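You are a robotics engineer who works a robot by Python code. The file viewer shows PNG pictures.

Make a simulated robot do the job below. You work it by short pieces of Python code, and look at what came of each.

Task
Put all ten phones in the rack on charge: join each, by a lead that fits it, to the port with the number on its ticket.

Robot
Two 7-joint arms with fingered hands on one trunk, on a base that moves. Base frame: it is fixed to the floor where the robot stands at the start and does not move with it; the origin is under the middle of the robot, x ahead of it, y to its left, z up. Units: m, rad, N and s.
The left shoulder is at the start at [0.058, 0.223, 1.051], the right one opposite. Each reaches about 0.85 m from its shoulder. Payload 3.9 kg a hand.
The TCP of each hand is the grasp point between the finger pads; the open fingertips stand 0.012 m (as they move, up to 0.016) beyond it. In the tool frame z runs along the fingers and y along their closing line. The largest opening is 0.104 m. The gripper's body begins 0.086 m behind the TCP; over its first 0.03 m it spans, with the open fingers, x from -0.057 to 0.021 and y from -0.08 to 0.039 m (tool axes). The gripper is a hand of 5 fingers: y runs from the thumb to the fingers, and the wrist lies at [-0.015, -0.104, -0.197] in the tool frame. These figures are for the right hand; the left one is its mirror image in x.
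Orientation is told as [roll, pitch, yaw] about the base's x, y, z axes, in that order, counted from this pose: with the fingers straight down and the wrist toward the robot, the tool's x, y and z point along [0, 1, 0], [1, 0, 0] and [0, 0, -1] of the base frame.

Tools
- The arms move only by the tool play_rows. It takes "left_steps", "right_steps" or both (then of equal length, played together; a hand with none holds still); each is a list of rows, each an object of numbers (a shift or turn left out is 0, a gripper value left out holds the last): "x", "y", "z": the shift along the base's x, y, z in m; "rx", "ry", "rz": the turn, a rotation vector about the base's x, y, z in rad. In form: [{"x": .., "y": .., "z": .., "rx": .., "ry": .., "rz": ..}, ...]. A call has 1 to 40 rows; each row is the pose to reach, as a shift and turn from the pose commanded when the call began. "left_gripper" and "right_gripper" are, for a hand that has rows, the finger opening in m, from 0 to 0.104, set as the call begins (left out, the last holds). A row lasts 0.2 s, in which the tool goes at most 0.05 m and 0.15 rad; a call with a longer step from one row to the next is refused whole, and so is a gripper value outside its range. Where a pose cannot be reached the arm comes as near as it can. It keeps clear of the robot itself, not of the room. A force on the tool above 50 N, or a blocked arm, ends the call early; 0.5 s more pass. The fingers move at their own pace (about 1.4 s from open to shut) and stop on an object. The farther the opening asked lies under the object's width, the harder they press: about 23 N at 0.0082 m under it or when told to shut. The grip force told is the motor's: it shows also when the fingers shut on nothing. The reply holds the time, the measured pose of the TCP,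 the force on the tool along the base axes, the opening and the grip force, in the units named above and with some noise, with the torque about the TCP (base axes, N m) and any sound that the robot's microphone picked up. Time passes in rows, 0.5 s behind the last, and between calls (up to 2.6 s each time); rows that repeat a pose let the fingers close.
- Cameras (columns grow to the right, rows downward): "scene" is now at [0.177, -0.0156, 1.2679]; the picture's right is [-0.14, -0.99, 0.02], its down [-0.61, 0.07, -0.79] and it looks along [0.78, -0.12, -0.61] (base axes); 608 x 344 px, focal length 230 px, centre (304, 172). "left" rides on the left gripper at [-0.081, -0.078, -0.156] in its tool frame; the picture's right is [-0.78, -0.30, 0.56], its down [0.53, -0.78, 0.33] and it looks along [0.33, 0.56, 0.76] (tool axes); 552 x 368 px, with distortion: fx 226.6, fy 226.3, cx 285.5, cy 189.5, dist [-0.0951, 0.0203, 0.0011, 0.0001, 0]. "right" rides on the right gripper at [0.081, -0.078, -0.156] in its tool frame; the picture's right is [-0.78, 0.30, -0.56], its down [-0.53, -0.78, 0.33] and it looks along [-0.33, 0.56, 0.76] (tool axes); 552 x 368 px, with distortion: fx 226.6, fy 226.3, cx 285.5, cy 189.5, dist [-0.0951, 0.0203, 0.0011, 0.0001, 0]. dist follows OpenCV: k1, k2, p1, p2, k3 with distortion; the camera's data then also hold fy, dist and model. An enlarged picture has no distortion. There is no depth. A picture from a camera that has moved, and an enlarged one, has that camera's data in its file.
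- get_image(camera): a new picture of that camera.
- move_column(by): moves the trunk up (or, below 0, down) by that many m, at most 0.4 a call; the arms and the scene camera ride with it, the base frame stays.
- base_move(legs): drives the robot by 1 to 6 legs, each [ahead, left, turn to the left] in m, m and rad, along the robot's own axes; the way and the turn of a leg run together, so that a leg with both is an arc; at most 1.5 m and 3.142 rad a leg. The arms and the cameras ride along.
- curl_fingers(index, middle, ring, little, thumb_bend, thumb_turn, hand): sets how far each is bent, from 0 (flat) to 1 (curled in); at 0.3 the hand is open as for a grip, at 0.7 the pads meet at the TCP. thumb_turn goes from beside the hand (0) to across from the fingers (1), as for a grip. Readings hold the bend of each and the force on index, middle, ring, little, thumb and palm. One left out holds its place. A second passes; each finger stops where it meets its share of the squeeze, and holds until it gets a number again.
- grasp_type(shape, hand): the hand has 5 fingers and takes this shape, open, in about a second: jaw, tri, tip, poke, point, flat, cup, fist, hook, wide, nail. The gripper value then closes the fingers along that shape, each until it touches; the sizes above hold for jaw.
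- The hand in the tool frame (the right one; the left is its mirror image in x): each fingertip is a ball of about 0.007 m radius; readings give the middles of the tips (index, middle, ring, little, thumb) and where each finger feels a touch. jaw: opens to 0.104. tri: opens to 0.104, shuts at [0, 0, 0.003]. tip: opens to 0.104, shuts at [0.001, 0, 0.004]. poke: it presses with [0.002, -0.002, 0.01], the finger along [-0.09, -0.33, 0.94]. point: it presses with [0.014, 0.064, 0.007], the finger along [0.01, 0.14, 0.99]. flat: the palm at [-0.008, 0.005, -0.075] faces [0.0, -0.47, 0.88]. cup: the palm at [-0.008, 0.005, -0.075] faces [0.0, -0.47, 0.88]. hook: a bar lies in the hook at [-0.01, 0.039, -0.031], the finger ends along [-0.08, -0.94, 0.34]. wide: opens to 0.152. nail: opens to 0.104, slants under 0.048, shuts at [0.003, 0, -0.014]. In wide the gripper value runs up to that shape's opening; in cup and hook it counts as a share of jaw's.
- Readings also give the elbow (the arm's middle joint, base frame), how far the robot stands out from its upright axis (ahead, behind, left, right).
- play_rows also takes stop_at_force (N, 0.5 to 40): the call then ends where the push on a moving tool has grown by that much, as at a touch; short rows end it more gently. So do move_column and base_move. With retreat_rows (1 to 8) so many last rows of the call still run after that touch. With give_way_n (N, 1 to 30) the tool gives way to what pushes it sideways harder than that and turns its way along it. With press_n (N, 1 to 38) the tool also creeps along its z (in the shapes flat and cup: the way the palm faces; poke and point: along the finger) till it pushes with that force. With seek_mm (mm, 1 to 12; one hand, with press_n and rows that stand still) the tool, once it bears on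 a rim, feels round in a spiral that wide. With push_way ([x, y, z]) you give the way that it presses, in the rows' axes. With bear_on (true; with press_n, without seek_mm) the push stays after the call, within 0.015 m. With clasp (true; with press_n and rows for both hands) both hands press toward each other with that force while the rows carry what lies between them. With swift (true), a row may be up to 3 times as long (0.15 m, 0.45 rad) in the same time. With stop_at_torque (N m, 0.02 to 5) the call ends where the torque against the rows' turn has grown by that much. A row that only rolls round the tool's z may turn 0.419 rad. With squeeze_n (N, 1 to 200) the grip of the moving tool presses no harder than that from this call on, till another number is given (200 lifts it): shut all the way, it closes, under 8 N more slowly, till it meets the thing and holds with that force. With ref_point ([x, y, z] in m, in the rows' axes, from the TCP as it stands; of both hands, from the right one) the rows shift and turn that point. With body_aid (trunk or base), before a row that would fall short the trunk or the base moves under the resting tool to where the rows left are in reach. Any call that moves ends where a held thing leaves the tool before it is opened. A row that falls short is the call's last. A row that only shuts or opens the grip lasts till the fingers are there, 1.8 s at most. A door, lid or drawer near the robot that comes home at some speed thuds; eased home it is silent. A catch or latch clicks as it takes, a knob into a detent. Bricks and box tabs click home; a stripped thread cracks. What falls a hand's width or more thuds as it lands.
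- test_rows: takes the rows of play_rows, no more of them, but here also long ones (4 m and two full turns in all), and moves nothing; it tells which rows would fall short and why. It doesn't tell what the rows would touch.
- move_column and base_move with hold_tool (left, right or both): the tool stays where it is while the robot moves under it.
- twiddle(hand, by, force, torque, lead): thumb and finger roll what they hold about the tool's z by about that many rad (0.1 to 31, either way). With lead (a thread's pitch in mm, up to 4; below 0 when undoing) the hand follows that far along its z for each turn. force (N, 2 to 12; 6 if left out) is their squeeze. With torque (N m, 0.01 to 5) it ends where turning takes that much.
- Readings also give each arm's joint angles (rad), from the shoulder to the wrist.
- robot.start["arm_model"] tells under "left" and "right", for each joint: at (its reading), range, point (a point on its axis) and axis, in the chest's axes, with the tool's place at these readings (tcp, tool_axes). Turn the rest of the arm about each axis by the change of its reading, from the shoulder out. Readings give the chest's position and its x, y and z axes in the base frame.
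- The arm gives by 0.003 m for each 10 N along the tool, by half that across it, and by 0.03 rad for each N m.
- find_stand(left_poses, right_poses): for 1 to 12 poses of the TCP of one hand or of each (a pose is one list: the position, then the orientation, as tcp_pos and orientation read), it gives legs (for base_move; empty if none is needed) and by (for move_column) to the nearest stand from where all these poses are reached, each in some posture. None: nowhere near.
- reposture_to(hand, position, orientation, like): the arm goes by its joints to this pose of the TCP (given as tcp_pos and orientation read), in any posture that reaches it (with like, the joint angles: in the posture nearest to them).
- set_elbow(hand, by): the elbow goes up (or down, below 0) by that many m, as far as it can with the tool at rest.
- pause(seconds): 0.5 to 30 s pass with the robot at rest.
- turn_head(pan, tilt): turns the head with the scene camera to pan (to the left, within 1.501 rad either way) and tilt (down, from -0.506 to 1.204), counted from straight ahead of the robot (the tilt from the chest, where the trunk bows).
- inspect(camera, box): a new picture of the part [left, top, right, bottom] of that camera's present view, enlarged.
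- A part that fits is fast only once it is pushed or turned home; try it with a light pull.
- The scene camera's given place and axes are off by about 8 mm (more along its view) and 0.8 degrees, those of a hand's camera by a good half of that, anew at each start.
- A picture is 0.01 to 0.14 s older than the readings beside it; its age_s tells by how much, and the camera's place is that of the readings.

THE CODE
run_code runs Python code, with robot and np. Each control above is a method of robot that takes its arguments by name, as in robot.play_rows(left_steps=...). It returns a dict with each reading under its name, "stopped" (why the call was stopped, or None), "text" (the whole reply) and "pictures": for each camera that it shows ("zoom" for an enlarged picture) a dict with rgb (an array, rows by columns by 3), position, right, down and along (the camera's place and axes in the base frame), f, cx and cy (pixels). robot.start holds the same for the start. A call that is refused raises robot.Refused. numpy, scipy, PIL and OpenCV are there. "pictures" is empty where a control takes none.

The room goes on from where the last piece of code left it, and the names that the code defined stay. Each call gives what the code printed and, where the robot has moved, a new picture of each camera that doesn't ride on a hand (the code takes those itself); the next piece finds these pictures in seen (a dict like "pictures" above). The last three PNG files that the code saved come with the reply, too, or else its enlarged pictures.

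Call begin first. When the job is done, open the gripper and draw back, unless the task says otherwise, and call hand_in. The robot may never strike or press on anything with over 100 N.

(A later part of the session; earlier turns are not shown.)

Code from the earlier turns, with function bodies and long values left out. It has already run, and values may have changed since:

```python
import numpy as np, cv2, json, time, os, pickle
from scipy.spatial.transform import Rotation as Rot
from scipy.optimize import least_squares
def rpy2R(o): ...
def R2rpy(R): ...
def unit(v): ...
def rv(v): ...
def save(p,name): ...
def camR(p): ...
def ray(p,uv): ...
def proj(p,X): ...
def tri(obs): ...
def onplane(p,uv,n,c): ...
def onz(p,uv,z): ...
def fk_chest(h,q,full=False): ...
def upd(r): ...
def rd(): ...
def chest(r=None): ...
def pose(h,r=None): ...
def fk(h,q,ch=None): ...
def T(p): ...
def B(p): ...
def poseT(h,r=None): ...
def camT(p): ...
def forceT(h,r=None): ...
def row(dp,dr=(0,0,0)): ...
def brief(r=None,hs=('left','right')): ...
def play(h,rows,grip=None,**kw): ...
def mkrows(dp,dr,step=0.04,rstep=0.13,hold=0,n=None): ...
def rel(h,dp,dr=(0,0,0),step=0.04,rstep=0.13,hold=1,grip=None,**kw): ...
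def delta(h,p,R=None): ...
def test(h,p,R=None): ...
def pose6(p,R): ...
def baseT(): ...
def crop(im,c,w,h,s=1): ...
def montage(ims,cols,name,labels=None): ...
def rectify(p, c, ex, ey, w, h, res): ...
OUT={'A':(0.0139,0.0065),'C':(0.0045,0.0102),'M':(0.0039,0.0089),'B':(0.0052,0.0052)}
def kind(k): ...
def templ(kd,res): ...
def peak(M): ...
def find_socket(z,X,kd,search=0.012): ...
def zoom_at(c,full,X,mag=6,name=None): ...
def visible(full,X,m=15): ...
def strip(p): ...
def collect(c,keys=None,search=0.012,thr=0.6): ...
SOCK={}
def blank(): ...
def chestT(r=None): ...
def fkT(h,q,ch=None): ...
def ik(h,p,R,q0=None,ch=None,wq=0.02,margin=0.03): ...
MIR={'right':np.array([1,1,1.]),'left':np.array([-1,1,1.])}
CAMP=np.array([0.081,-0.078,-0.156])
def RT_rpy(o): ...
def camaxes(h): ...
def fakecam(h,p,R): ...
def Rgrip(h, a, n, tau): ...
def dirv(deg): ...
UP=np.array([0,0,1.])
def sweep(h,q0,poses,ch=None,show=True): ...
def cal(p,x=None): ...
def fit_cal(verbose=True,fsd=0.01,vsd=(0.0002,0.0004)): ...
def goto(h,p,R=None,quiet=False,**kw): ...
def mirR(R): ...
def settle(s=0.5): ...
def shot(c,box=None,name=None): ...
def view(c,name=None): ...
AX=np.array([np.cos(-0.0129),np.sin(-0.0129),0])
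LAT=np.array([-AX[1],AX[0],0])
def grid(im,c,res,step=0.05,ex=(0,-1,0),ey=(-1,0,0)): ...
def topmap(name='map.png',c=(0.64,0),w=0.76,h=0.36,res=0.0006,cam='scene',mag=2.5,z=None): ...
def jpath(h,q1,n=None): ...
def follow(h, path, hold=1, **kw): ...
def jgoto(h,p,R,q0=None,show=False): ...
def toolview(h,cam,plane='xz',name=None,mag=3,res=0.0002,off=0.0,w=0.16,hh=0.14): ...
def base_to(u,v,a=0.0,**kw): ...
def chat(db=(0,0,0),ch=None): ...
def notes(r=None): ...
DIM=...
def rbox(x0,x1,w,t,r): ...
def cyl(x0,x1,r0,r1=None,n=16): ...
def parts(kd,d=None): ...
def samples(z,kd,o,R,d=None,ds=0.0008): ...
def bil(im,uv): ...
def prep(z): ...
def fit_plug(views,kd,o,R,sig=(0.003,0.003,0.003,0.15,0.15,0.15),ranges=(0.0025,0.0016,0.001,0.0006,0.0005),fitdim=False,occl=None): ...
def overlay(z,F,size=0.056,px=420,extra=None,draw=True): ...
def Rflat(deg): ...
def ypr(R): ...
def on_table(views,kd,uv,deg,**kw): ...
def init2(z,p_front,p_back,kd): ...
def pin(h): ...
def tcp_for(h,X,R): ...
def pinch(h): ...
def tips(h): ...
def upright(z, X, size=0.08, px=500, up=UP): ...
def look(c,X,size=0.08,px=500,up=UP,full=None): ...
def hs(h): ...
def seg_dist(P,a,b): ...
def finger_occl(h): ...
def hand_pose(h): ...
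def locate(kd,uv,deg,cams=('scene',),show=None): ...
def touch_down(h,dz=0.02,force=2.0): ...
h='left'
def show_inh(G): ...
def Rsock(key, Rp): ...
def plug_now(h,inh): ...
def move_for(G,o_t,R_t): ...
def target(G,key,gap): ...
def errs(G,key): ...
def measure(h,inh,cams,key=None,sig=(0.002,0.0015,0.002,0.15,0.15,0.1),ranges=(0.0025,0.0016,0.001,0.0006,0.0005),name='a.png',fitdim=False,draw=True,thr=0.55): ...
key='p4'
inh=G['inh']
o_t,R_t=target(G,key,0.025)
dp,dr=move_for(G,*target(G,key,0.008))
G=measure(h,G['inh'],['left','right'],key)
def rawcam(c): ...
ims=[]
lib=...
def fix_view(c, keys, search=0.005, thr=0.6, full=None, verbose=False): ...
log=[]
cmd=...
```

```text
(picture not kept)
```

```python
lib=r'''
def find_socket(z,X,kd,search=0.012):
    res=0.0001; w,h=OUT[kd]
    im=rectify(z,X,[0,-1,0] if False else -LAT,[0,0,-1],w+0.0046+2*search,h+0.0046+2*search,res)
    # blur of one picture pixel, as seen in the plane
    J=np.array([proj(z,X+d*res)-proj(z,X) for d in(-LAT,-UP)]).T; sp=1.3 if z['cam']=='right' else 0.9
    C=np.linalg.inv(J.T@J)*sp**2+np.eye(2)*0.5; n=25; gx,gy=np.meshgrid(np.arange(-n,n+1),np.arange(-n,n+1)); P=np.stack([gx,gy],-1); K=np.exp(-0.5*np.einsum('...i,ij,...j',P,np.linalg.inv(C),P)).astype(np.float32); K/=K.sum()
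    nx=int((w+0.0046)/res)|1; ny=int((h+0.0046)/res)|1; gx,gy=np.meshgrid((np.arange(nx)-nx//2)*res,(np.arange(ny)-ny//2)*res)
    d=np.hypot(gx,gy)-w/2 if kd=='B' else np.maximum(abs(gx)-w/2,abs(gy)-h/2)
    ring=np.clip((0.00035-abs(d))/res+.5,0,1).astype(np.float32); ins=np.clip((-0.00035-d)/res+.5,0,1).astype(np.float32)
    hp=lambda a:cv2.GaussianBlur(a,(0,0),1.2)-cv2.GaussianBlur(a,(0,0),8)
    g=hp(im.min(2).astype(np.float32)); best=None
    for f in(-0.6,0,0.55):
        t=hp(cv2.filter2D(ring+f*ins,-1,K))[6:-6,6:-6]; i,j,s=peak(cv2.matchTemplate(g,t,cv2.TM_CCOEFF_NORMED))
        if best is None or s>best[2]: best=(i+t.shape[1]//2-im.shape[1]//2,j+t.shape[0]//2-im.shape[0]//2,s)
    i,j,s=best
    return np.array(X)-LAT*i*res-UP*j*res,s,im
TAKEN=set()
def apply_fix(z,x):
    q=dict(z); q['position']=z['position']+x[:3]; R=rv(x[3:])@camR(z); q['right'],q['down'],q['along']=R.T; return q
def fix_cam(c,full,near,n=5,thr=0.7,search=0.004,minang=0.17,skip=()):
    ks=[k for k in SOCK if k not in TAKEN and k not in skip and visible(full,SOCK[k],8) and unit(SOCK[k]-full['position'])@AX>minang]
    ks.sort(key=lambda k:np.linalg.norm(SOCK[k]-near)+0.3*np.linalg.norm(SOCK[k]-full['position'])); obs=[]; bad=[]
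    for k in ks[:n+4]:
        if len(obs)>=n: break
        z=zoom_at(c,full,SOCK[k],6); gz=unit(SOCK[k]-full['position'])@AX; Y,s,_=find_socket(z,SOCK[k],kind(k),min(0.012,search*0.5/gz+0.002))
        (obs.append((k,s,unit(Y-z['position']),gz)) if s>thr else bad.append((k,round(s,2))))
    def res(x,obs): return np.array([np.cross(rv(x[3:])@d,SOCK[k]-full['position']-x[:3]) for k,s,d,gz in obs]).reshape(-1,3)
    x=np.zeros(6)
    while True:
        sol=least_squares(lambda x:np.r_[res(x,obs).ravel()/0.00008,x[:3]/0.0015,x[3:]/0.0015],np.zeros(6),x_scale=0.001); x=sol.x; r=np.linalg.norm(res(x,obs),axis=1)
        if len(obs)>2 and r.max()>0.0003: bad.append((obs[r.argmax()][0],'res%.2f'%(r.max()*1000))); obs.pop(r.argmax())
        else: break
    print('  fix',c,(x*1000).round(1),[(k,round(s,2),round(float(e)*1000,2)) for (k,s,d,g),e in zip(obs,r)],bad or '')
    return x
def measure(h,inh,cams,key=None,fix=None,sig=(0.002,0.0015,0.002,0.15,0.15,0.1),ranges=(0.0025,0.0016,0.001,0.0006,0.0005),name='a.png',fitdim=False,draw=True,size=0.046):
    fulls={c:view(c) for c in cams}; p,R=(fulls[h]['tcp'],fulls[h]['Rtool']) if h in fulls else hand_pose(h)
    o=p+R@inh['o']; zs=[]; fixes={}
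    for c in cams:
        z=zoom_at(c,fulls[c],o+R@inh['R'][:,0]*0.004,6)
        if key and (fix is None or c in fix):
            x=fix_cam(c,fulls[c],SOCK[key]); z=apply_fix(z,x); fixes[c]=x
            if c==h: cp=fulls[c]['position']; p=cp+x[:3]+rv(x[3:])@(p-cp); R=rv(x[3:])@R
        zs.append(z)
    G=fit_plug(zs,inh['kd'],p+R@inh['o'],R@inh['R'],sig=sig,ranges=ranges,occl=finger_occl(h),fitdim=fitdim)
    G['inh']=dict(o=(G['o']-p)@R,R=R.T@G['R'],kd=inh['kd']); G['zs']=zs; G['hand']=(p,R); G['fulls']=fulls; G['fixes']=fixes
    print('plug',G['o'],'shift',(G['x'][:3]*1000).round(1),np.degrees(G['x'][3:6]).round(1),'sd',(G['sd'][:3]*1000).round(2),np.degrees(G['sd'][3:6]).round(1),G['inl'])
    ex=[]
    if key:
        G['err']=errs(G,key); w,hh=OUT[kind(key)]; ex=[SOCK[key]+LAT*a*w/2+UP*b*hh/2 for a in(-1,1) for b in(-1,1)]
    if name: montage([overlay(z,G,size,px=440,extra=ex,draw=draw) for z in zs],len(zs),name)
    return G
def step_to(h,G,key,gap,rot=True,**kw):
    o_t,R_t=target(G,key,gap)
    if not rot:
        dp=o_t+AX*DIM[G['kd']][4]-(G['o']+G['R'][:,0]*DIM[G['kd']][4]); dr=np.zeros(3)
    else: dp,dr=move_for(G,o_t,R_t)
    kw.setdefault('step',0.01); kw.setdefault('hold',2); return rel(h,dp,dr,**kw)
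'''
open('lib17.py','w').write(lib); exec(lib)
rel('right',[0.03,0,0]); settle()
G=measure(h,G['inh'],['left','right'],key,name='a.png'); step_to(h,G,key,0.04); G=measure(h,G['inh'],['left','right'],key,name='b.png')
```

```text
fix left [ 0.6 -1.7 -0.2  1.1 -0.7 -0.5] [('p4', 0.92, 0.04), ('p5', 0.93, 0.01), ('s4', 0.9, 0.03), ('p3', 0.93, 0.04), ('s5', 0.94, 0.03)] 
  fix right [ 0.3 -0.6  0.1  1.5  0.7 -1.3] [('p5', 0.96, 0.03), ('s5', 0.87, 0.02), ('p6', 0.94, 0.02), ('s6', 0.84, 0.03), ('p7', 0.94, 0.05)] 
plug [0.7189 0.0924 0.8312] shift [ 0.2  1.1 -1.8] [ 1.  -0.5  3.5] sd [0.03 0.05 0.08] [0.7 0.5 0.3] [(82, 85), (78, 80)]
  tip-socket mm (in,left,up) [-55.03  -0.11  -0.22] rot deg (roll,pitch,yaw) [ 1.2 -0.9  2.4]
  fix left [ 1.9 -0.4 -0.4  0.7  0.2  0.2] [('s4', 0.76, 0.03), ('p3', 0.8, 0.03), ('s5', 0.92, 0.01), ('s3', 0.8, 0.01)] [('p4', 0.6), ('p5', 0.57), ('p6', 0.57)]
  fix right [ 0.2 -0.6  0.1  1.4  0.8 -1.4] [('p5', 0.96, 0.04), ('s5', 0.86, 0.02), ('p6', 0.94, 0.03), ('s6', 0.85, 0.03), ('p7', 0.94, 0.04)] 
plug [0.7345 0.0929 0.8312] shift [-0.2  0.3  0.1] [-0.8  1.5  1.6] sd [0.04 0.05 0.08] [0.7 0.6 0.3] [(80, 87), (82, 82)]
  tip-socket mm (in,left,up) [-39.41   0.47  -0.62] rot deg (roll,pitch,yaw) [-0.9  1.5  1.4]
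at 213 s; pictures: scene, a.png, b.png
```

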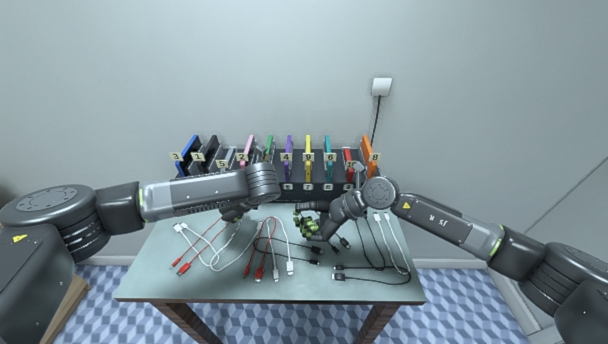

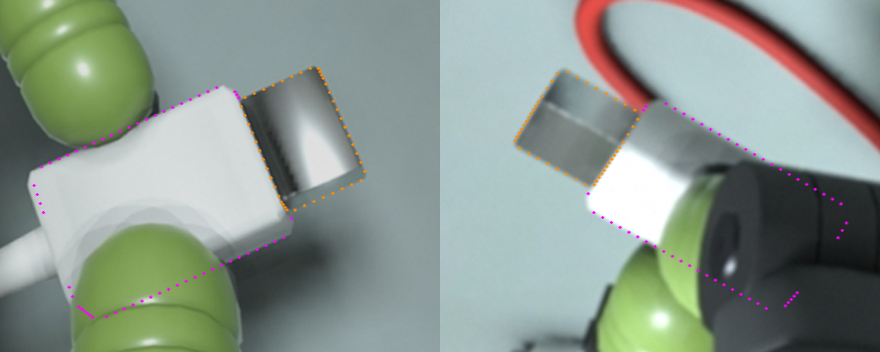

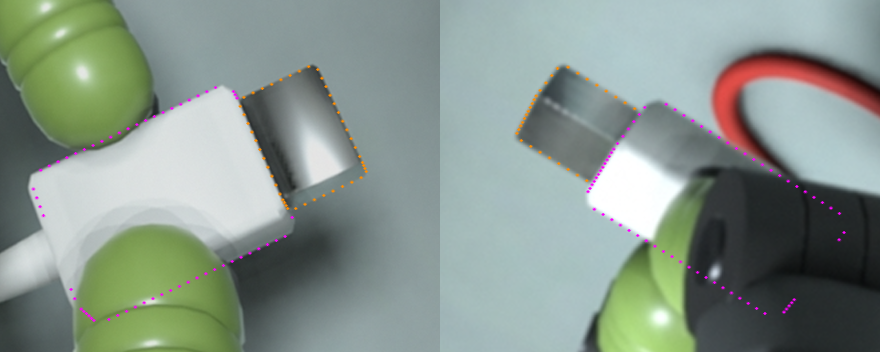

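```python
lib=r'''
DR={'left':None,'right':None}   # dead-reckoned true pose of each hand
_play0=lambda h,rows,grip=None,**kw: upd(robot.play_rows(**{h+'_steps':rows},**({} if grip is None else {h+'_gripper':float(grip)}),**kw))
def play(h,rows,grip=None,**kw):
    r=_play0(h,rows,grip,**kw)
    if DR[h] is not None:
        if r.get('stopped') or 'short' in notes() or 'press_n' in kw or 'give_way_n' in kw: DR[h]=None
        else:
            w=rows[-1]; dp=T([w.get(k,0) for k in 'xyz']); dr=T([w.get(k,0) for k in('rx','ry','rz')]); p,R,tr=DR[h]
            tr+=np.linalg.norm(dp)+0.1*np.linalg.norm(dr); DR[h]=(p+dp,rv(dr)@R,tr) if tr<0.1 else None
    return r
def measure(h,inh,cams,key=None,fix=None,sig=(0.002,0.0015,0.002,0.15,0.15,0.1),ranges=(0.0025,0.0016,0.001,0.0006,0.0005),name='a.png',fitdim=False,draw=True,size=0.046):
    fulls={c:view(c) for c in cams}; p,R=(fulls[h]['tcp'],fulls[h]['Rtool']) if h in fulls else hand_pose(h)
    o=p+R@inh['o']; zs=[]; fixes={}
    for c in cams:
        z=zoom_at(c,fulls[c],o+R@inh['R'][:,0]*0.004,6); x=None
        if key and (fix is None or c in fix): x=fix_cam(c,fulls[c],SOCK[key])
        elif c==h and DR[h] is not None:
            dR=DR[h][1]@R.T; cp=fulls[c]['position']; x=np.r_[DR[h][0]+dR@(cp-p)-cp,Rot.from_matrix(dR).as_rotvec()]; print('  dead-reckoned',(x*1000).round(1))
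        if x is not None:
            z=apply_fix(z,x); fixes[c]=x
            if c==h:
                cp=fulls[c]['position']; p=cp+x[:3]+rv(x[3:])@(p-cp); R=rv(x[3:])@R
                if key and (fix is None or c in fix): DR[h]=(p,R,0.0)
        zs.append(z)
    G=fit_plug(zs,inh['kd'],p+R@inh['o'],R@inh['R'],sig=sig,ranges=ranges,occl=finger_occl(h),fitdim=fitdim)
    G['inh']=dict(o=(G['o']-p)@R,R=R.T@G['R'],kd=inh['kd']); G['zs']=zs; G['hand']=(p,R); G['fulls']=fulls; G['fixes']=fixes
    print('plug',G['o'],'shift',(G['x'][:3]*1000).round(1),np.degrees(G['x'][3:6]).round(1),'sd',(G['sd'][:3]*1000).round(2),np.degrees(G['sd'][3:6]).round(1),G['inl'])
    ex=[]
    if key:
        G['err']=errs(G,key); w,hh=OUT[kind(key)]; ex=[SOCK[key]+LAT*a*w/2+UP*b*hh/2 for a in(-1,1) for b in(-1,1)]
    if name: montage([overlay(z,G,size,px=440,extra=ex,draw=draw) for z in zs],len(zs),name)
    return G
def step_to(h,G,key,gap,rot=1.0,**kw):
    Rs=Rsock(key,G['R']); dr=Rot.from_matrix(Rs@G['R'].T).as_rotvec()*rot; tip=G['o']+G['R'][:,0]*DIM[G['kd']][4]; p=G['hand'][0]
    dp=SOCK[key]-AX*gap+rv(dr)@(p-tip)-p
    kw.setdefault('step',0.01); kw.setdefault('hold',2); return rel(h,dp,dr,**kw)
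'''
open('lib18.py','w').write(lib); exec(lib)
DR[h]=(*G['hand'],0.0)
step_to(h,G,key,0.003,rot=0.6); G=measure(h,G['inh'],['left','right'],key,fix=['right'],name='a.png'); hs(h)
```

```text
dead-reckoned [-0.3 -0.9 -0.4  2.2 -3.1 -5. ]
  fix right [ 0.3 -0.7  0.1  1.1  0.9 -1.5] [('p5', 0.94, 0.04), ('s5', 0.88, 0.03), ('p6', 0.94, 0.03), ('s6', 0.88, 0.01), ('p7', 0.94, 0.04)] 
plug [0.7709 0.092  0.8317] shift [ 0.  -0.1  0. ] [1.3 1.6 0.5] sd [0.04 0.06 0.12] [1.1 0.9 0.4] [(85, 92), (51, 69)]
  tip-socket mm (in,left,up) [-2.99  0.02 -0.2 ] rot deg (roll,pitch,yaw) [0.9 2.2 1. ]
left pinch [0.7556 0.0943 0.839 ] tips z 55.4 59.7 F [ 0.7 -0.2 -0.2] meanF [ 0.39 -0.02 -0.28] gap 0.0094 grip 10.0 ff [10.6, 0.1, 0.0, 0.1, 11.2, 0.1]
at 215 s; pictures: scene, a.png
```

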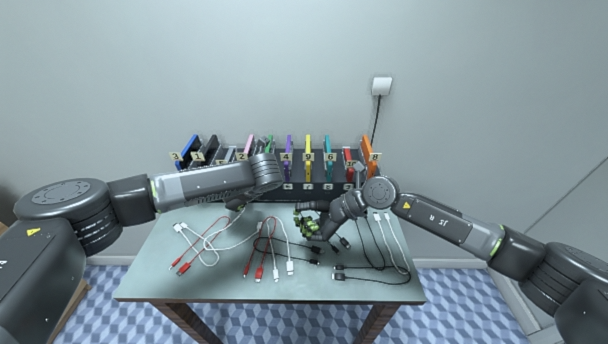

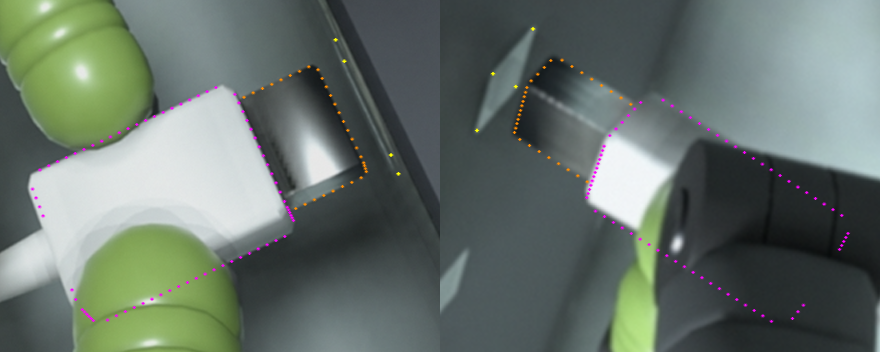

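```python
def mf(h): return T(rd()[h+'_mean force']) if h+'_mean force' in rd() else forceT(h)
tot=0
for i in range(8):
    d=0.002 if i<5 else 0.001
    rel(h,AX*d,step=0.001,hold=3); tot+=d; print(round(tot*1000),mf(h).round(1),rd()[h+'_finger forces'],rd()[h+'_finger_gap'],notes())
    if abs(mf(h)[0])>5: break
G2=measure(h,G['inh'],['left','right'],key,fix=['right'],name='a.png')
```

```text
2 [-0.3 -0.1  0.1] [10.6, 0.1, 0.0, 0.1, 11.2, 0.1] 0.0094 
4 [-0.3 -0.1 -0.3] [10.9, 0.1, 0.0, 0.1, 11.6, 0.0] 0.0094 
6 [-2.2  1.1  0.1] [11.3, 0.0, 0.0, 0.0, 11.3, 0.0] 0.0096 
8 [-5.   1.9 -0.1] [11.8, 0.0, 0.1, 0.0, 11.1, 0.0] 0.0096 
10 [-4.   1.5 -0. ] [10.4, 0.0, 0.0, 0.0, 10.1, 0.1] 0.0097 
11 [-5.6  1.6  0.6] [9.6, 0.0, 0.0, 0.0, 9.3, 0.0] 0.0096 
  dead-reckoned [ 2.8 -3.   1.4  2.3 -4.7 -4.2]
  fix right [ 0.2 -0.7  0.2  1.4  0.8 -1.4] [('p5', 0.96, 0.02), ('s5', 0.83, 0.05), ('p6', 0.94, 0.04), ('s6', 0.88, 0.04), ('p7', 0.94, 0.05)] 
plug [0.7829 0.0916 0.83  ] shift [ 1.  -0.4 -1.7] [-12.3  -1.2  -5.3] sd [0.1  0.11 0.16] [1.3 1.3 0.7] [(24, 35), (39, 49)]
  tip-socket mm (in,left,up) [ 8.98 -1.1  -1.67] rot deg (roll,pitch,yaw) [-11.5   0.9  -4. ]
at 221 s; pictures: scene, a.png
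```

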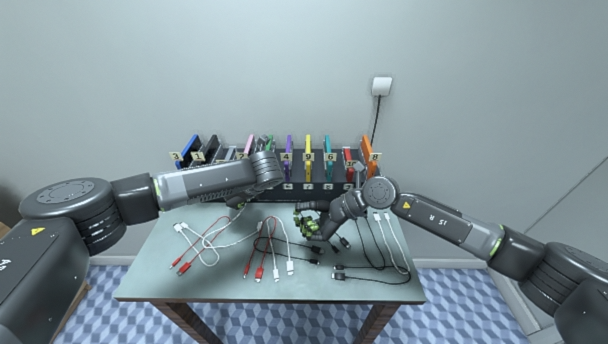

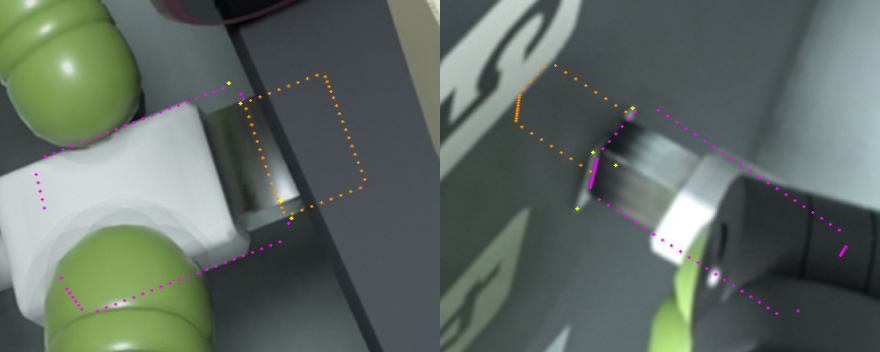

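```python
i2=dict(G['inh']); i2['o']=i2['o']-0.0042*i2['R'][:,0]
DR[h]=(DR[h][0]-AX*0.002,DR[h][1],0.0)
G2=measure(h,i2,['left','right'],key,fix=['right'],name='a.png',size=0.036)
save(upright(G2['zs'][1],SOCK[key]-AX*0.005,0.04,800),'b.png'); print(rd()['left_fingertips'][0::4],rd().get('left_touch'))
```

```text
dead-reckoned [ 0.8 -3.   1.4  2.3 -4.7 -4.2]
  fix right [ 0.2 -0.7  0.2  1.3  0.8 -1.4] [('p5', 0.96, 0.02), ('s5', 0.83, 0.05), ('p6', 0.94, 0.04), ('s6', 0.88, 0.04), ('p7', 0.94, 0.05)] 
plug [0.7754 0.0917 0.8309] shift [-0.3 -0.2 -1. ] [-2.3 -9.8 -7.2] sd [0.05 0.06 0.11] [1.  0.6 0.3] [(50, 66), (52, 62)]
  tip-socket mm (in,left,up) [ 1.37 -1.35  0.54] rot deg (roll,pitch,yaw) [-1.4 -7.6 -6.2]
[[-0.0037, 0.0118, -0.0118], [-0.0024, -0.0147, -0.0151]] [[0.001, 0.0073, -0.0065], None, None, None, [-0.0002, -0.0093, -0.0092]]
at 221 s; pictures: a.png, b.png
```

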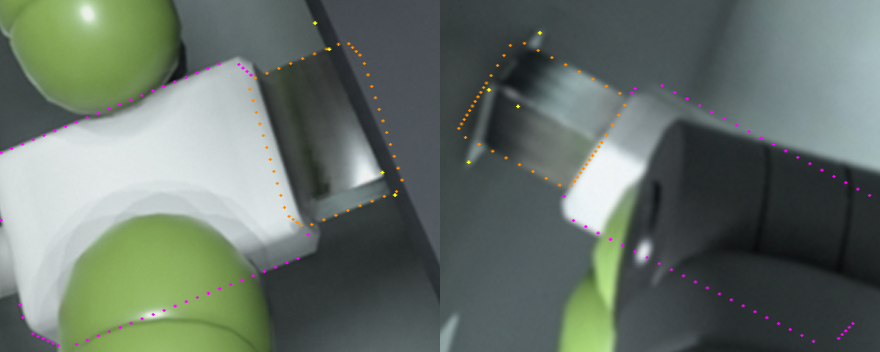

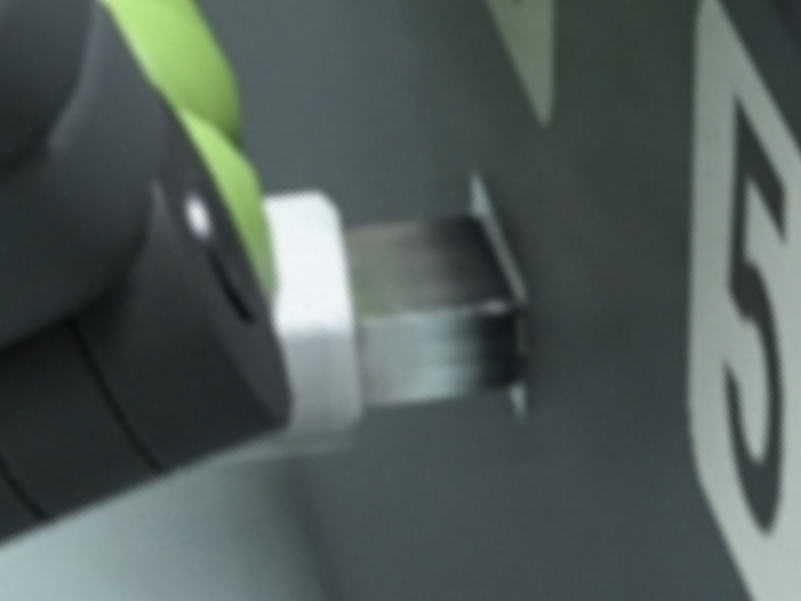

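```python
tot=0
for i in range(5):
    d=0.001 if i<4 else 0.002
    rel(h,-AX*d,step=0.001,hold=4); tot+=d; print(round(tot*1000),mf(h).round(1),rd()[h+'_finger forces'],rd()[h+'_finger_gap'],notes())
DR[h]=(DR[h][0]+AX*0.002,DR[h][1],0.0)
G2=measure(h,G2['inh'],['left','right'],key,fix=['right'],name='a.png',size=0.036); print(rd()['left_fingertips'][0::4],rd().get('left_touch'))
```

```text
1 [-5.7  1.9  0.6] [9.6, 0.0, 0.1, 0.0, 9.2, 0.1] 0.0096 
2 [-3.8  1.5  0.4] [9.5, 0.0, 0.1, 0.0, 8.9, 0.0] 0.0096 
3 [-1.8  1.4  0.3] [9.4, 0.0, 0.0, 0.0, 8.9, 0.1] 0.0095 
4 [-0.7  0.5 -0.1] [9.0, 0.1, 0.0, 0.0, 9.2, 0.0] 0.0092 
6 [-0.  -0.1 -0.2] [8.9, 0.0, 0.0, 0.0, 9.4, 0.0] 0.0091 
  dead-reckoned [ 0.7  0.5  1.3  3.6 -2.4 -4.1]
  fix right [ 0.2 -0.7  0.2  1.2  0.8 -1.4] [('p5', 0.94, 0.03), ('s5', 0.87, 0.03), ('p6', 0.94, 0.04), ('s6', 0.88, 0.02), ('p7', 0.94, 0.04)] 
plug [0.7732 0.0923 0.8304] shift [ 1.7  0.8 -0.8] [2.  4.  6.1] sd [0.03 0.06 0.1 ] [1.  0.7 0.3] [(71, 83), (60, 64)]
  tip-socket mm (in,left,up) [-0.71  0.16 -0.64] rot deg (roll,pitch,yaw) [ 0.4 -3.6  0. ]
[[-0.0032, 0.0119, -0.0128], [-0.0041, -0.0147, -0.015]] [[0.001, 0.0068, -0.007], None, None, None, [0.0008, -0.0092, -0.0086]]
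at 227 s; pictures: scene, a.png
```

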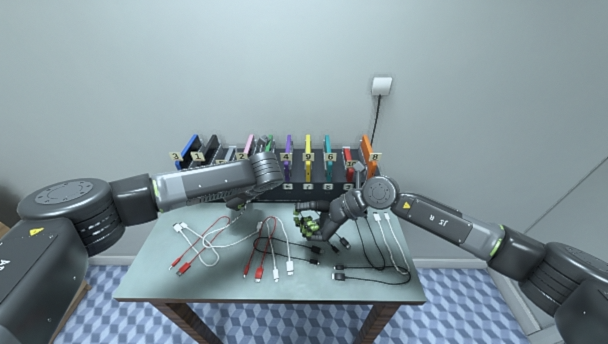

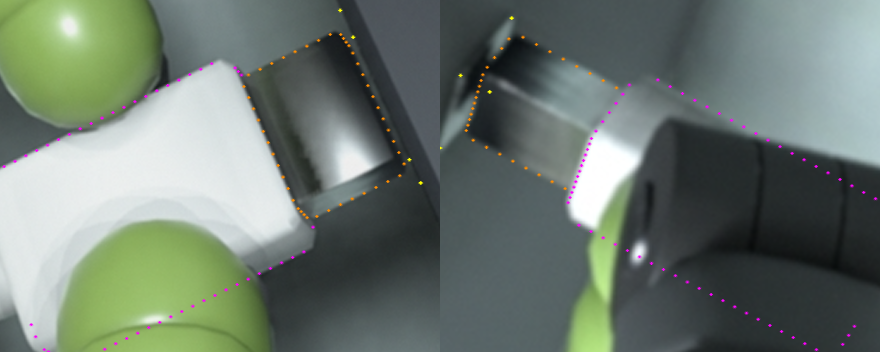

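```python
step_to(h,G2,key,0.002,rot=0.9); G2=measure(h,G2['inh'],['left','right'],key,fix=['right'],name=None); step_to(h,G2,key,0.001,rot=0.0)
def probe(h,dy,dz,depth=0.0035,hold=5):
    o=LAT*dy+UP*dz
    rows=[row(o)]+[row(o+AX*depth*s) for s in(0.33,0.66,1)]+[row(o+AX*depth)]*hold
    play(h,rows); f=mf(h); play(h,[row(-AX*depth*0.5),row(-AX*depth),row(-AX*depth-o),row(-AX*depth-o)]); return f
for dy,dz in [(0,3),(0,0),(0,0.5),(0,-0.5),(0.5,0),(-0.5,0),(0,1),(0,-1),(1,0),(-1,0)]:
    print(dy,dz,probe(h,dy/1000,dz/1000).round(1))
DR[h]=None
G2=measure(h,G2['inh'],['left','right'],key,fix=['right'],name='a.png',size=0.036)
```

```text
dead-reckoned [ 0.1 -0.3 -0.1  4.3 -1.9  0.2]
  fix right [ 0.2 -0.8  0.2  1.2  0.7 -1.5] [('p5', 0.94, 0.02), ('s5', 0.84, 0.03), ('p6', 0.94, 0.03), ('s6', 0.89, 0.03), ('p7', 0.94, 0.04)] 
plug [0.7718 0.0918 0.8325] shift [-0.1 -0.4  1. ] [0.7 2.2 0.8] sd [0.04 0.06 0.11] [1.1 0.8 0.3] [(77, 92), (31, 42)]
  tip-socket mm (in,left,up) [-2.13 -0.24  0.65] rot deg (roll,pitch,yaw) [0.7 1.8 0.8]
0 3 [-3.6  0.5  0.2]
0 0 [-2.6  0.8  0.1]
0 0.5 [-2.4  0.8  0.1]
0 -0.5 [-3.3  0.6  0.6]
0.5 0 [-3.3  0.6  0.4]
-0.5 0 [-3.1  0.4  0.7]
0 1 [-2.9  0.9 -0. ]
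0 -1 [-5.  -0.1  0.7]
1 0 [-5.7 -0.1  0.8]
-1 0 [-5.7  0.9  0.7]
  fix right [-0.6 -2.2 -0.4  0.7  1.2 -1.5] [('p5', 0.94, 0.01), ('s5', 0.83, 0.05), ('p6', 0.93, 0.02), ('s6', 0.89, 0.02), ('p7', 0.96, 0.04)] 
plug [0.7727 0.0901 0.8319] shift [ 0.4 -0.8  0. ] [ 6.3 -1.8 -1. ] sd [0.05 0.09 0.18] [1.8 0.7 0.3] [(56, 70), (23, 38)]
  tip-socket mm (in,left,up) [-1.13 -2.09  0.29] rot deg (roll,pitch,yaw) [ 6.8  0.1 -0.2]
at 257 s; pictures: scene, a.png
```

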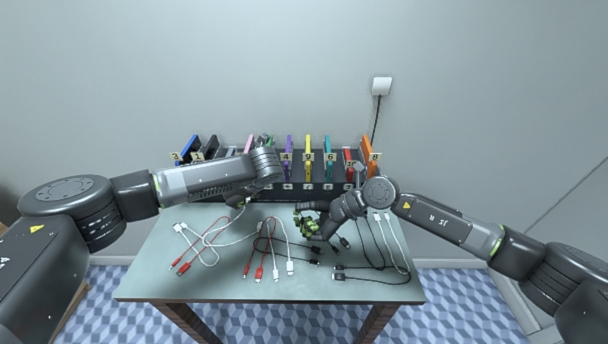

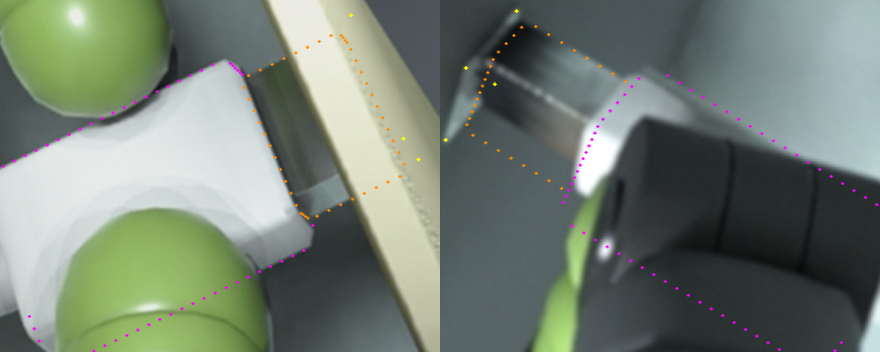

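```python
brief(); hs(h); print(baseT(),chestT()[0],rd()['trunk travel left (down, up)']); a=view('left')['rgb']
rel(h,-AX*0.04,step=0.008,hold=3); brief(hs=[h])
G2=measure(h,G2['inh'],['left','right'],key,name='a.png')
fs=view('scene'); print(fix_cam('scene',fs,SOCK['p7']))
montage([a,G2['fulls']['left']['rgb'],G2['fulls']['right']['rgb']],3,'b.png');
```

```text
left p [0.7624 0.0914 0.8257] rpy [-0.315  0.1    1.516] F [-0.1  0.8 -0.2] gap 0.0084 grip 10.0 q [1.443, 0.407, -1.634, 1.403, 0.88, -1.716, 2.66]
right p [ 0.6489 -0.0417  0.8848] rpy [-0.402  1.566 -1.974] F [-0.5 -0.2 -1. ] gap 0.0125 grip 0.1 q [1.065, 0.613, -1.216, 1.66, -1.4, 0.892, -0.836]
left pinch [0.761  0.0929 0.8399] tips z 55.5 60.8 F [-0.1  0.8 -0.2] meanF None gap 0.0084 grip 10.0 ff [10.5, 0.0, 0.0, 0.0, 9.8, 0.1] 
[ 0.1709 -0.0828  0.0045] [ 0.1666 -0.0794  1.1377] [-0.254, 0.137]
left p [0.7225 0.0926 0.8257] rpy [-0.315  0.1    1.516] F [-0.2  0.1  0. ] gap 0.0084 grip 10.5 q [1.419, 0.475, -1.623, 1.592, 0.873, -1.794, 2.754]
  fix left [ 0.2 -0.   0.3  0.2 -0.  -0.6] [('s4', 0.87, 0.03), ('s5', 0.97, 0.03)] 
  fix right [-0.5 -2.1 -0.4  0.7  1.2 -1.4] [('p5', 0.96, 0.0), ('s5', 0.87, 0.04), ('p6', 0.95, 0.02), ('s6', 0.86, 0.01), ('p7', 0.96, 0.05)] 
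plug [0.7329 0.0919 0.8308] shift [-0.2  0.4 -1.5] [-16.2   0.5   0.5] sd [0.03 0.05 0.09] [0.7 0.5 0.3] [(72, 87), (73, 74)]
  tip-socket mm (in,left,up) [-40.98  -0.72  -0.92] rot deg (roll,pitch,yaw) [-9.4  0.7  0.3]
  fix scene [ 0.2  0.1 -0.1 -0.2 -0.   0.1] [('p7', 0.93, 0.03), ('p6', 0.94, 0.0), ('p8', 0.96, 0.03), ('s7', 0.93, 0.03), ('s6', 0.95, 0.03)] 
[ 0.0002  0.0001 -0.0001 -0.0002 -0.      0.0001]
at 259 s; pictures: scene, a.png, b.png
```

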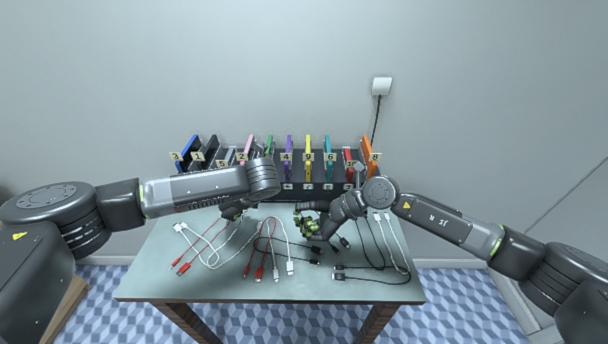

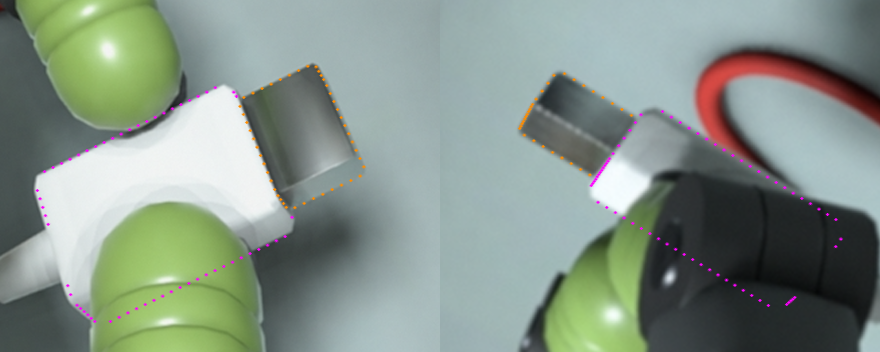

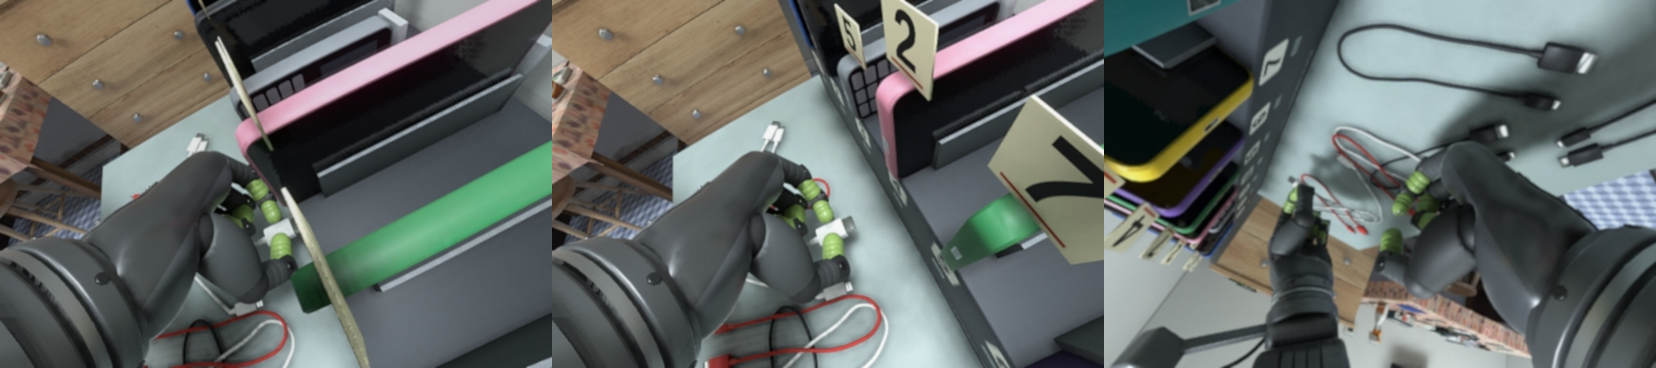

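```python
inh=G2['inh']
for s in (15,22):
    play(h,[{}]*8,squeeze_n=s); hs(h); print(rd()['left_fingertips'][0::4],rd().get('left_touch'))
    G2=measure(h,G2['inh'],['left','right'],key,name='a.png')
```

```text
left pinch [0.7212 0.0939 0.84  ] tips z 55.7 60.9 F [ 0.1  0.1 -0.3] meanF [ 0.12 -0.13 -0.04] gap 0.0083 grip 14.8 ff [14.0, 0.0, 0.0, 0.0, 13.3, 0.1] 
[[-0.0025, 0.0104, -0.0123], [-0.0041, -0.0136, -0.0148]] [[-0.0006, 0.0067, -0.0068], None, None, None, [0.0004, -0.0095, -0.0068]]
  fix left [ 0.2  0.1  0.3  0.1 -0.  -0.4] [('s4', 0.87, 0.02), ('s5', 0.97, 0.02)] 
  fix right [-0.6 -2.1 -0.4  0.7  1.2 -1.5] [('p5', 0.96, 0.01), ('s5', 0.87, 0.04), ('p6', 0.95, 0.02), ('s6', 0.86, 0.02), ('p7', 0.96, 0.05)] 
plug [0.7326 0.0924 0.8302] shift [-0.4  0.7 -0.6] [-0.4  0.6  2.9] sd [0.03 0.07 0.08] [0.6 0.5 0.3] [(74, 86), (73, 73)]
  tip-socket mm (in,left,up) [-41.33   0.14  -1.67] rot deg (roll,pitch,yaw) [-9.8  1.5  3.1]
left pinch [0.7212 0.0939 0.84  ] tips z 55.7 60.9 F [ 0.9 -0.4 -0.5] meanF [-0.23  0.01 -0.05] gap 0.0082 grip 21.9 ff [19.2, 0.0, 0.0, 0.0, 18.7, 0.0] 
[[-0.0025, 0.0104, -0.0123], [-0.0041, -0.0136, -0.0148]] [[0.0001, 0.0071, -0.0071], None, None, None, [0.0007, -0.0093, -0.0079]]
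  fix left [ 0.2  0.1  0.3  0.1 -0.  -0.4] [('s4', 0.87, 0.02), ('s5', 0.97, 0.02)] 
  fix right [-0.6 -2.1 -0.4  0.7  1.2 -1.5] [('p5', 0.96, 0.0), ('s5', 0.86, 0.04), ('p6', 0.95, 0.02), ('s6', 0.85, 0.01), ('p7', 0.96, 0.05)] 
plug [0.7326 0.0923 0.8303] shift [-0.  -0.2  0.1] [ 0.5  0.1 -0.2] sd [0.03 0.07 0.08] [0.7 0.5 0.3] [(73, 86), (73, 73)]
  tip-socket mm (in,left,up) [-41.33   0.    -1.56] rot deg (roll,pitch,yaw) [-9.3  1.6  2.9]
at 262 s; pictures: scene, a.png
```

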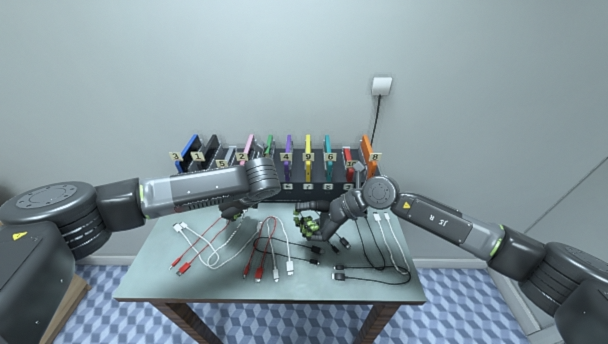

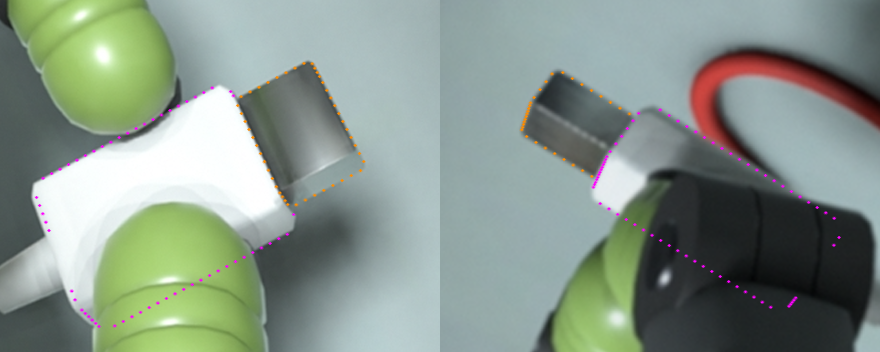

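```python
fl=G2['fulls']['left']; fs=view('scene'); fr=G2['fulls']['right']
cpos=fl['position']; Cx=camR(fl)
def draw_box(z,c,Rm,lo,hi,im):
    P=np.array([[a,b,d] for a in(lo[0],hi[0]) for b in(lo[1],hi[1]) for d in(lo[2],hi[2])]); uv=proj(z,c+P@Rm.T)
    for i in range(8):
        for j in range(i):
            if bin(i^j).count('1')==1: cv2.line(im,tuple(uv[i].astype(int).tolist()),tuple(uv[j].astype(int).tolist()),(255,0,255),1)
    return im
ims=[]
z=zoom_at('scene',fs,cpos,6); ims.append(draw_box(z,cpos,Cx,(-.0125,-.0125,-.025),(.0125,.0125,0),z['rgb'].copy()))
z=zoom_at('right',fr,cpos,2.5); ims.append(draw_box(z,cpos,Cx,(-.0125,-.0125,-.025),(.0125,.0125,0),z['rgb'].copy()))
fr2=view('right'); z=zoom_at('scene',fs,fr2['position'],6); ims.append(draw_box(z,fr2['position'],camR(fr2),(-.0125,-.0125,-.025),(.0125,.0125,0),z['rgb'].copy()))
z=zoom_at('scene',fs,[0.79,0.062,0.96],6); ims.append(z['rgb']); zt=z; ims.append(fl['rgb'])
montage(ims,3,'a.png'); print(cpos)
```

```text
[0.7528 0.0282 1.0104]
at 262 s; pictures: a.png
```

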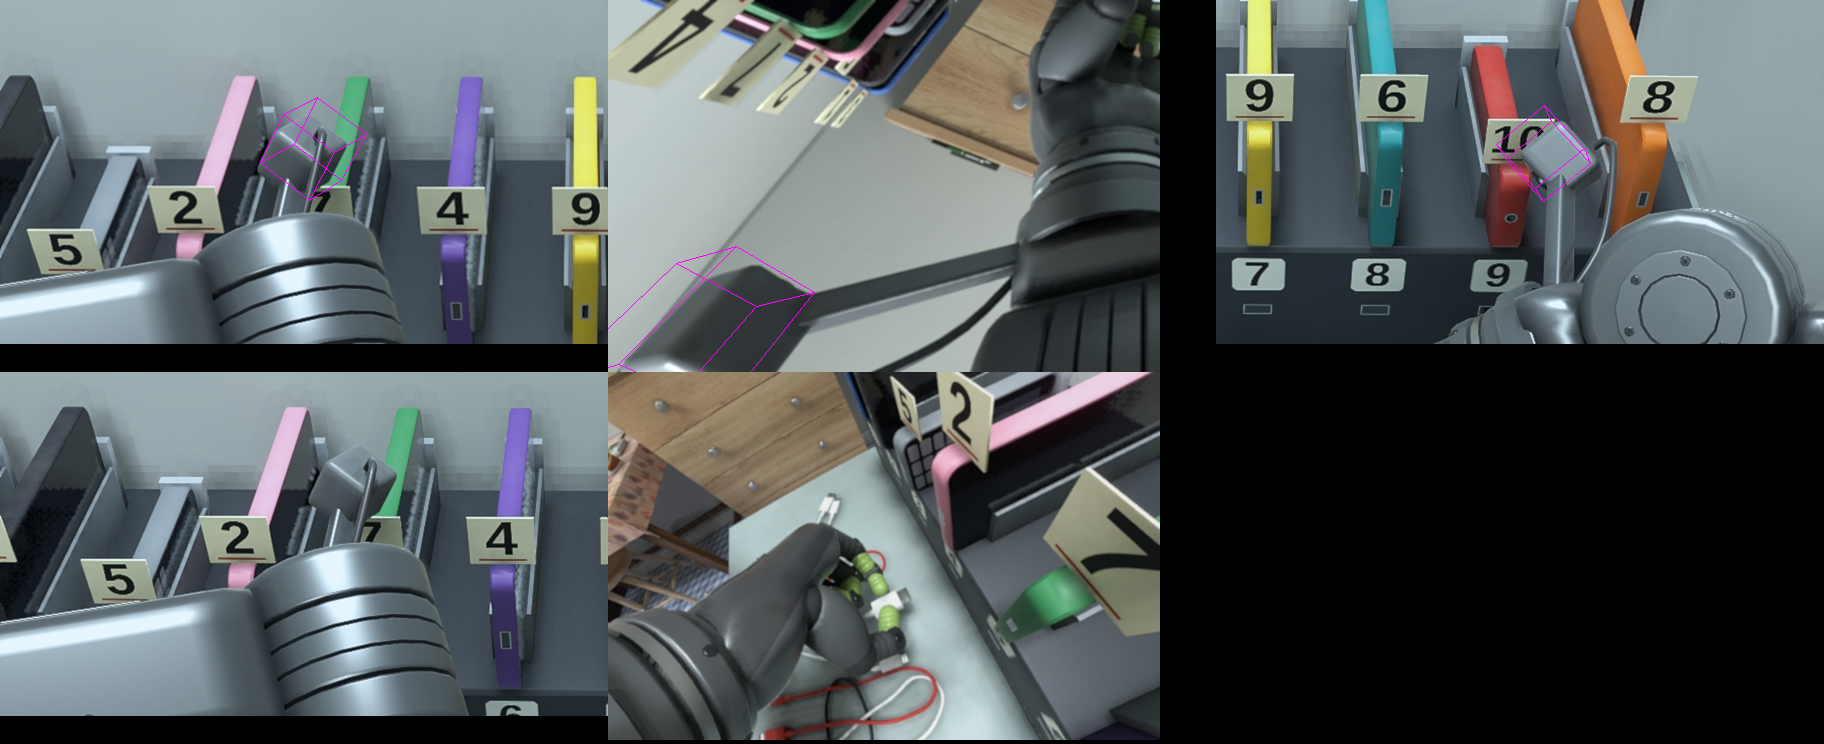

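```python
step_to(h,G2,key,0.048,rot=1.0); G2=measure(h,G2['inh'],['left','right'],key,name=None)
step_to(h,G2,key,0.002,rot=0.8); G2=measure(h,G2['inh'],['left','right'],key,fix=['right'],name='a.png',size=0.036); brief(hs=[h])
```

```text
fix left [ 0.2  0.3 -0.1  0.9  0.3 -0.2] [('p4', 0.96, 0.05), ('p5', 0.97, 0.03), ('s4', 0.82, 0.03), ('p3', 0.96, 0.01), ('s5', 0.97, 0.0)] 
  fix right [-0.7 -2.2 -0.4  0.8  1.2 -1.5] [('p5', 0.96, 0.0), ('s5', 0.88, 0.04), ('p6', 0.96, 0.02), ('s6', 0.85, 0.02), ('p7', 0.95, 0.05)] 
plug [0.7254 0.0932 0.8302] shift [-0.3  0.5 -1.4] [ 2.9  1.8 -0.5] sd [0.05 0.08 0.1 ] [0.8 0.9 0.5] [(66, 85), (46, 67)]
  tip-socket mm (in,left,up) [-48.5    0.36  -1.72] rot deg (roll,pitch,yaw) [ 3.1  1.9 -0.6]
  dead-reckoned [ 1.1 -1.1  0.5 -0.3  2.4 -2.7]
  fix right [-0.4 -2.2 -0.4  1.2  1.3 -0.6] [('p5', 0.91, 0.03), ('s5', 0.83, 0.04), ('p6', 0.95, 0.05), ('s6', 0.87, 0.05), ('p7', 0.96, 0.05)] 
plug [0.7715 0.0908 0.8331] shift [-0.4 -1.4  1.5] [ 0.2 -0.7 -3.5] sd [0.04 0.08 0.12] [1.  0.8 0.4] [(59, 71), (62, 68)]
  tip-socket mm (in,left,up) [-2.39 -1.95  1.59] rot deg (roll,pitch,yaw) [ 0.8 -0.3 -3.6]
left p [0.7618 0.094  0.828 ] rpy [-0.36  -0.024  1.47 ] F [-0.3 -0.2 -0.3] gap 0.0077 grip 22.1 q [1.457, 0.375, -1.707, 1.428, 0.798, -1.761, 2.686]
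at 265 s; pictures: scene, a.png
```

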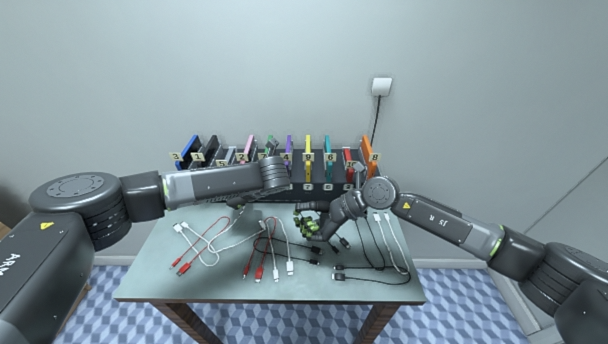

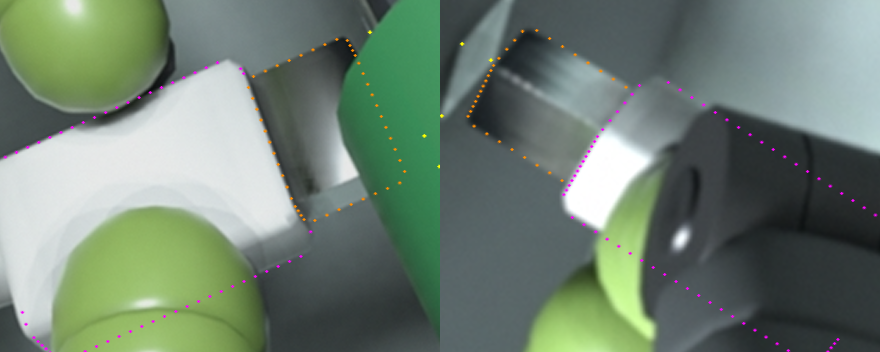

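```python
step_to(h,G2,key,0.002,rot=0.8); G2=measure(h,G2['inh'],['left','right'],key,fix=['right'],name='a.png',size=0.036)
e,w=G2['err']
if max(abs(e[1]),abs(e[2]))<0.7:
    step_to(h,G2,key,0.0005,rot=0.0); tot=-0.5
    for i in range(12):
        rel(h,AX*0.0015,step=0.0008,hold=3); tot+=1.5; print(tot,mf(h).round(1),rd()[h+'_finger forces'],rd()[h+'_finger_gap'],notes())
        if abs(mf(h)[0])>10 or tot>9: break
    z=zoom_at('right',view('right'),SOCK[key],6); z2=zoom_at('left',view('left'),SOCK[key]-AX*0.01,6)
    montage([upright(z,SOCK[key]-AX*0.005,0.04,600),upright(z2,SOCK[key]-AX*0.008,0.05,600,up=AX)],2,'b.png')
```

```text
dead-reckoned [ 3.4 -0.7 -0.  -1.7  5.8  1. ]
  fix right [-0.6 -2.1 -0.5  0.7  1.2 -1.4] [('p5', 0.92, 0.03), ('s5', 0.87, 0.05), ('p6', 0.95, 0.02), ('s6', 0.87, 0.01), ('p7', 0.96, 0.05)] 
plug [0.772  0.0933 0.8303] shift [ 0.1  1.  -1.3] [-0.6 -3.1  0.1] sd [0.04 0.09 0.11] [1.  0.7 0.4] [(48, 49), (50, 65)]
  tip-socket mm (in,left,up) [-1.88  1.07 -0.81] rot deg (roll,pitch,yaw) [-0.5 -3.1 -0.6]
at 266 s; pictures: scene, a.png
```

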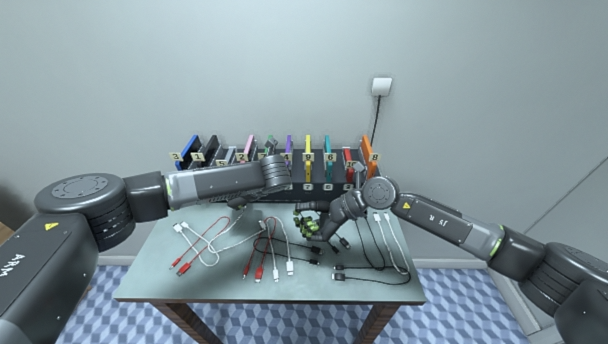

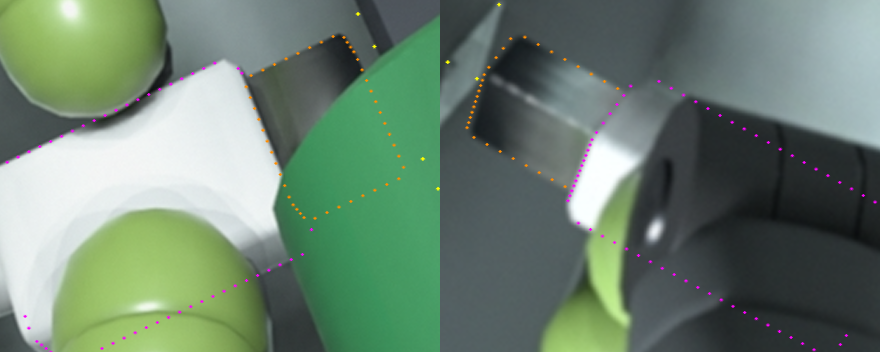

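```python
rel(h,AX*0.0014-LAT*0.0007+UP*0.0005,np.radians(1.5)*LAT,hold=2,ref_point=list(map(float,B(G2['o']+G2['R'][:,0]*0.009-G2['hand'][0])))); DR[h]=None
tot=-0.5; ims=[upright(zoom_at('right',view('right'),SOCK[key],6),SOCK[key]-AX*0.005,0.04,500)]
for i in range(12):
    rel(h,AX*0.0015,step=0.0008,hold=3); tot+=1.5; print(tot,mf(h).round(1),rd()[h+'_finger forces'],rd()[h+'_finger_gap'],notes())
    if abs(mf(h)[0])>10 or tot>9: break
z=zoom_at('right',view('right'),SOCK[key],6); z2=zoom_at('left',view('left'),SOCK[key]-AX*0.01,6)
montage(ims+[upright(z,SOCK[key]-AX*0.005,0.04,500),upright(z2,SOCK[key]-AX*0.008,0.05,500,up=AX)],3,'b.png');
```

```text
1.0 [-0.5  0.2  0.4] [20.9, 0.0, 0.0, 0.1, 20.2, 0.0] 0.0077 
2.5 [-2.5  0.5  0.2] [21.2, 0.1, 0.0, 0.0, 20.5, 0.1] 0.0077 
4.0 [-3.9  0.8  0.2] [21.5, 0.1, 0.0, 0.0, 20.5, 0.0] 0.0077 
5.5 [-6.   1.1  0.9] [22.3, 0.0, 0.0, 0.0, 20.8, 0.0] 0.0076 
7.0 [-7.7  1.6  0.9] [22.5, 0.0, 0.0, 0.0, 21.1, 0.0] 0.0076 
8.5 [-7.   1.8  0.4] [21.3, 0.1, 0.0, 0.0, 19.6, 0.1] 0.0076 
10.0 [-8.3  2.6  0.8] [22.4, 0.0, 0.0, 0.1, 19.6, 0.0] 0.0076
at 275 s; pictures: scene, b.png
```

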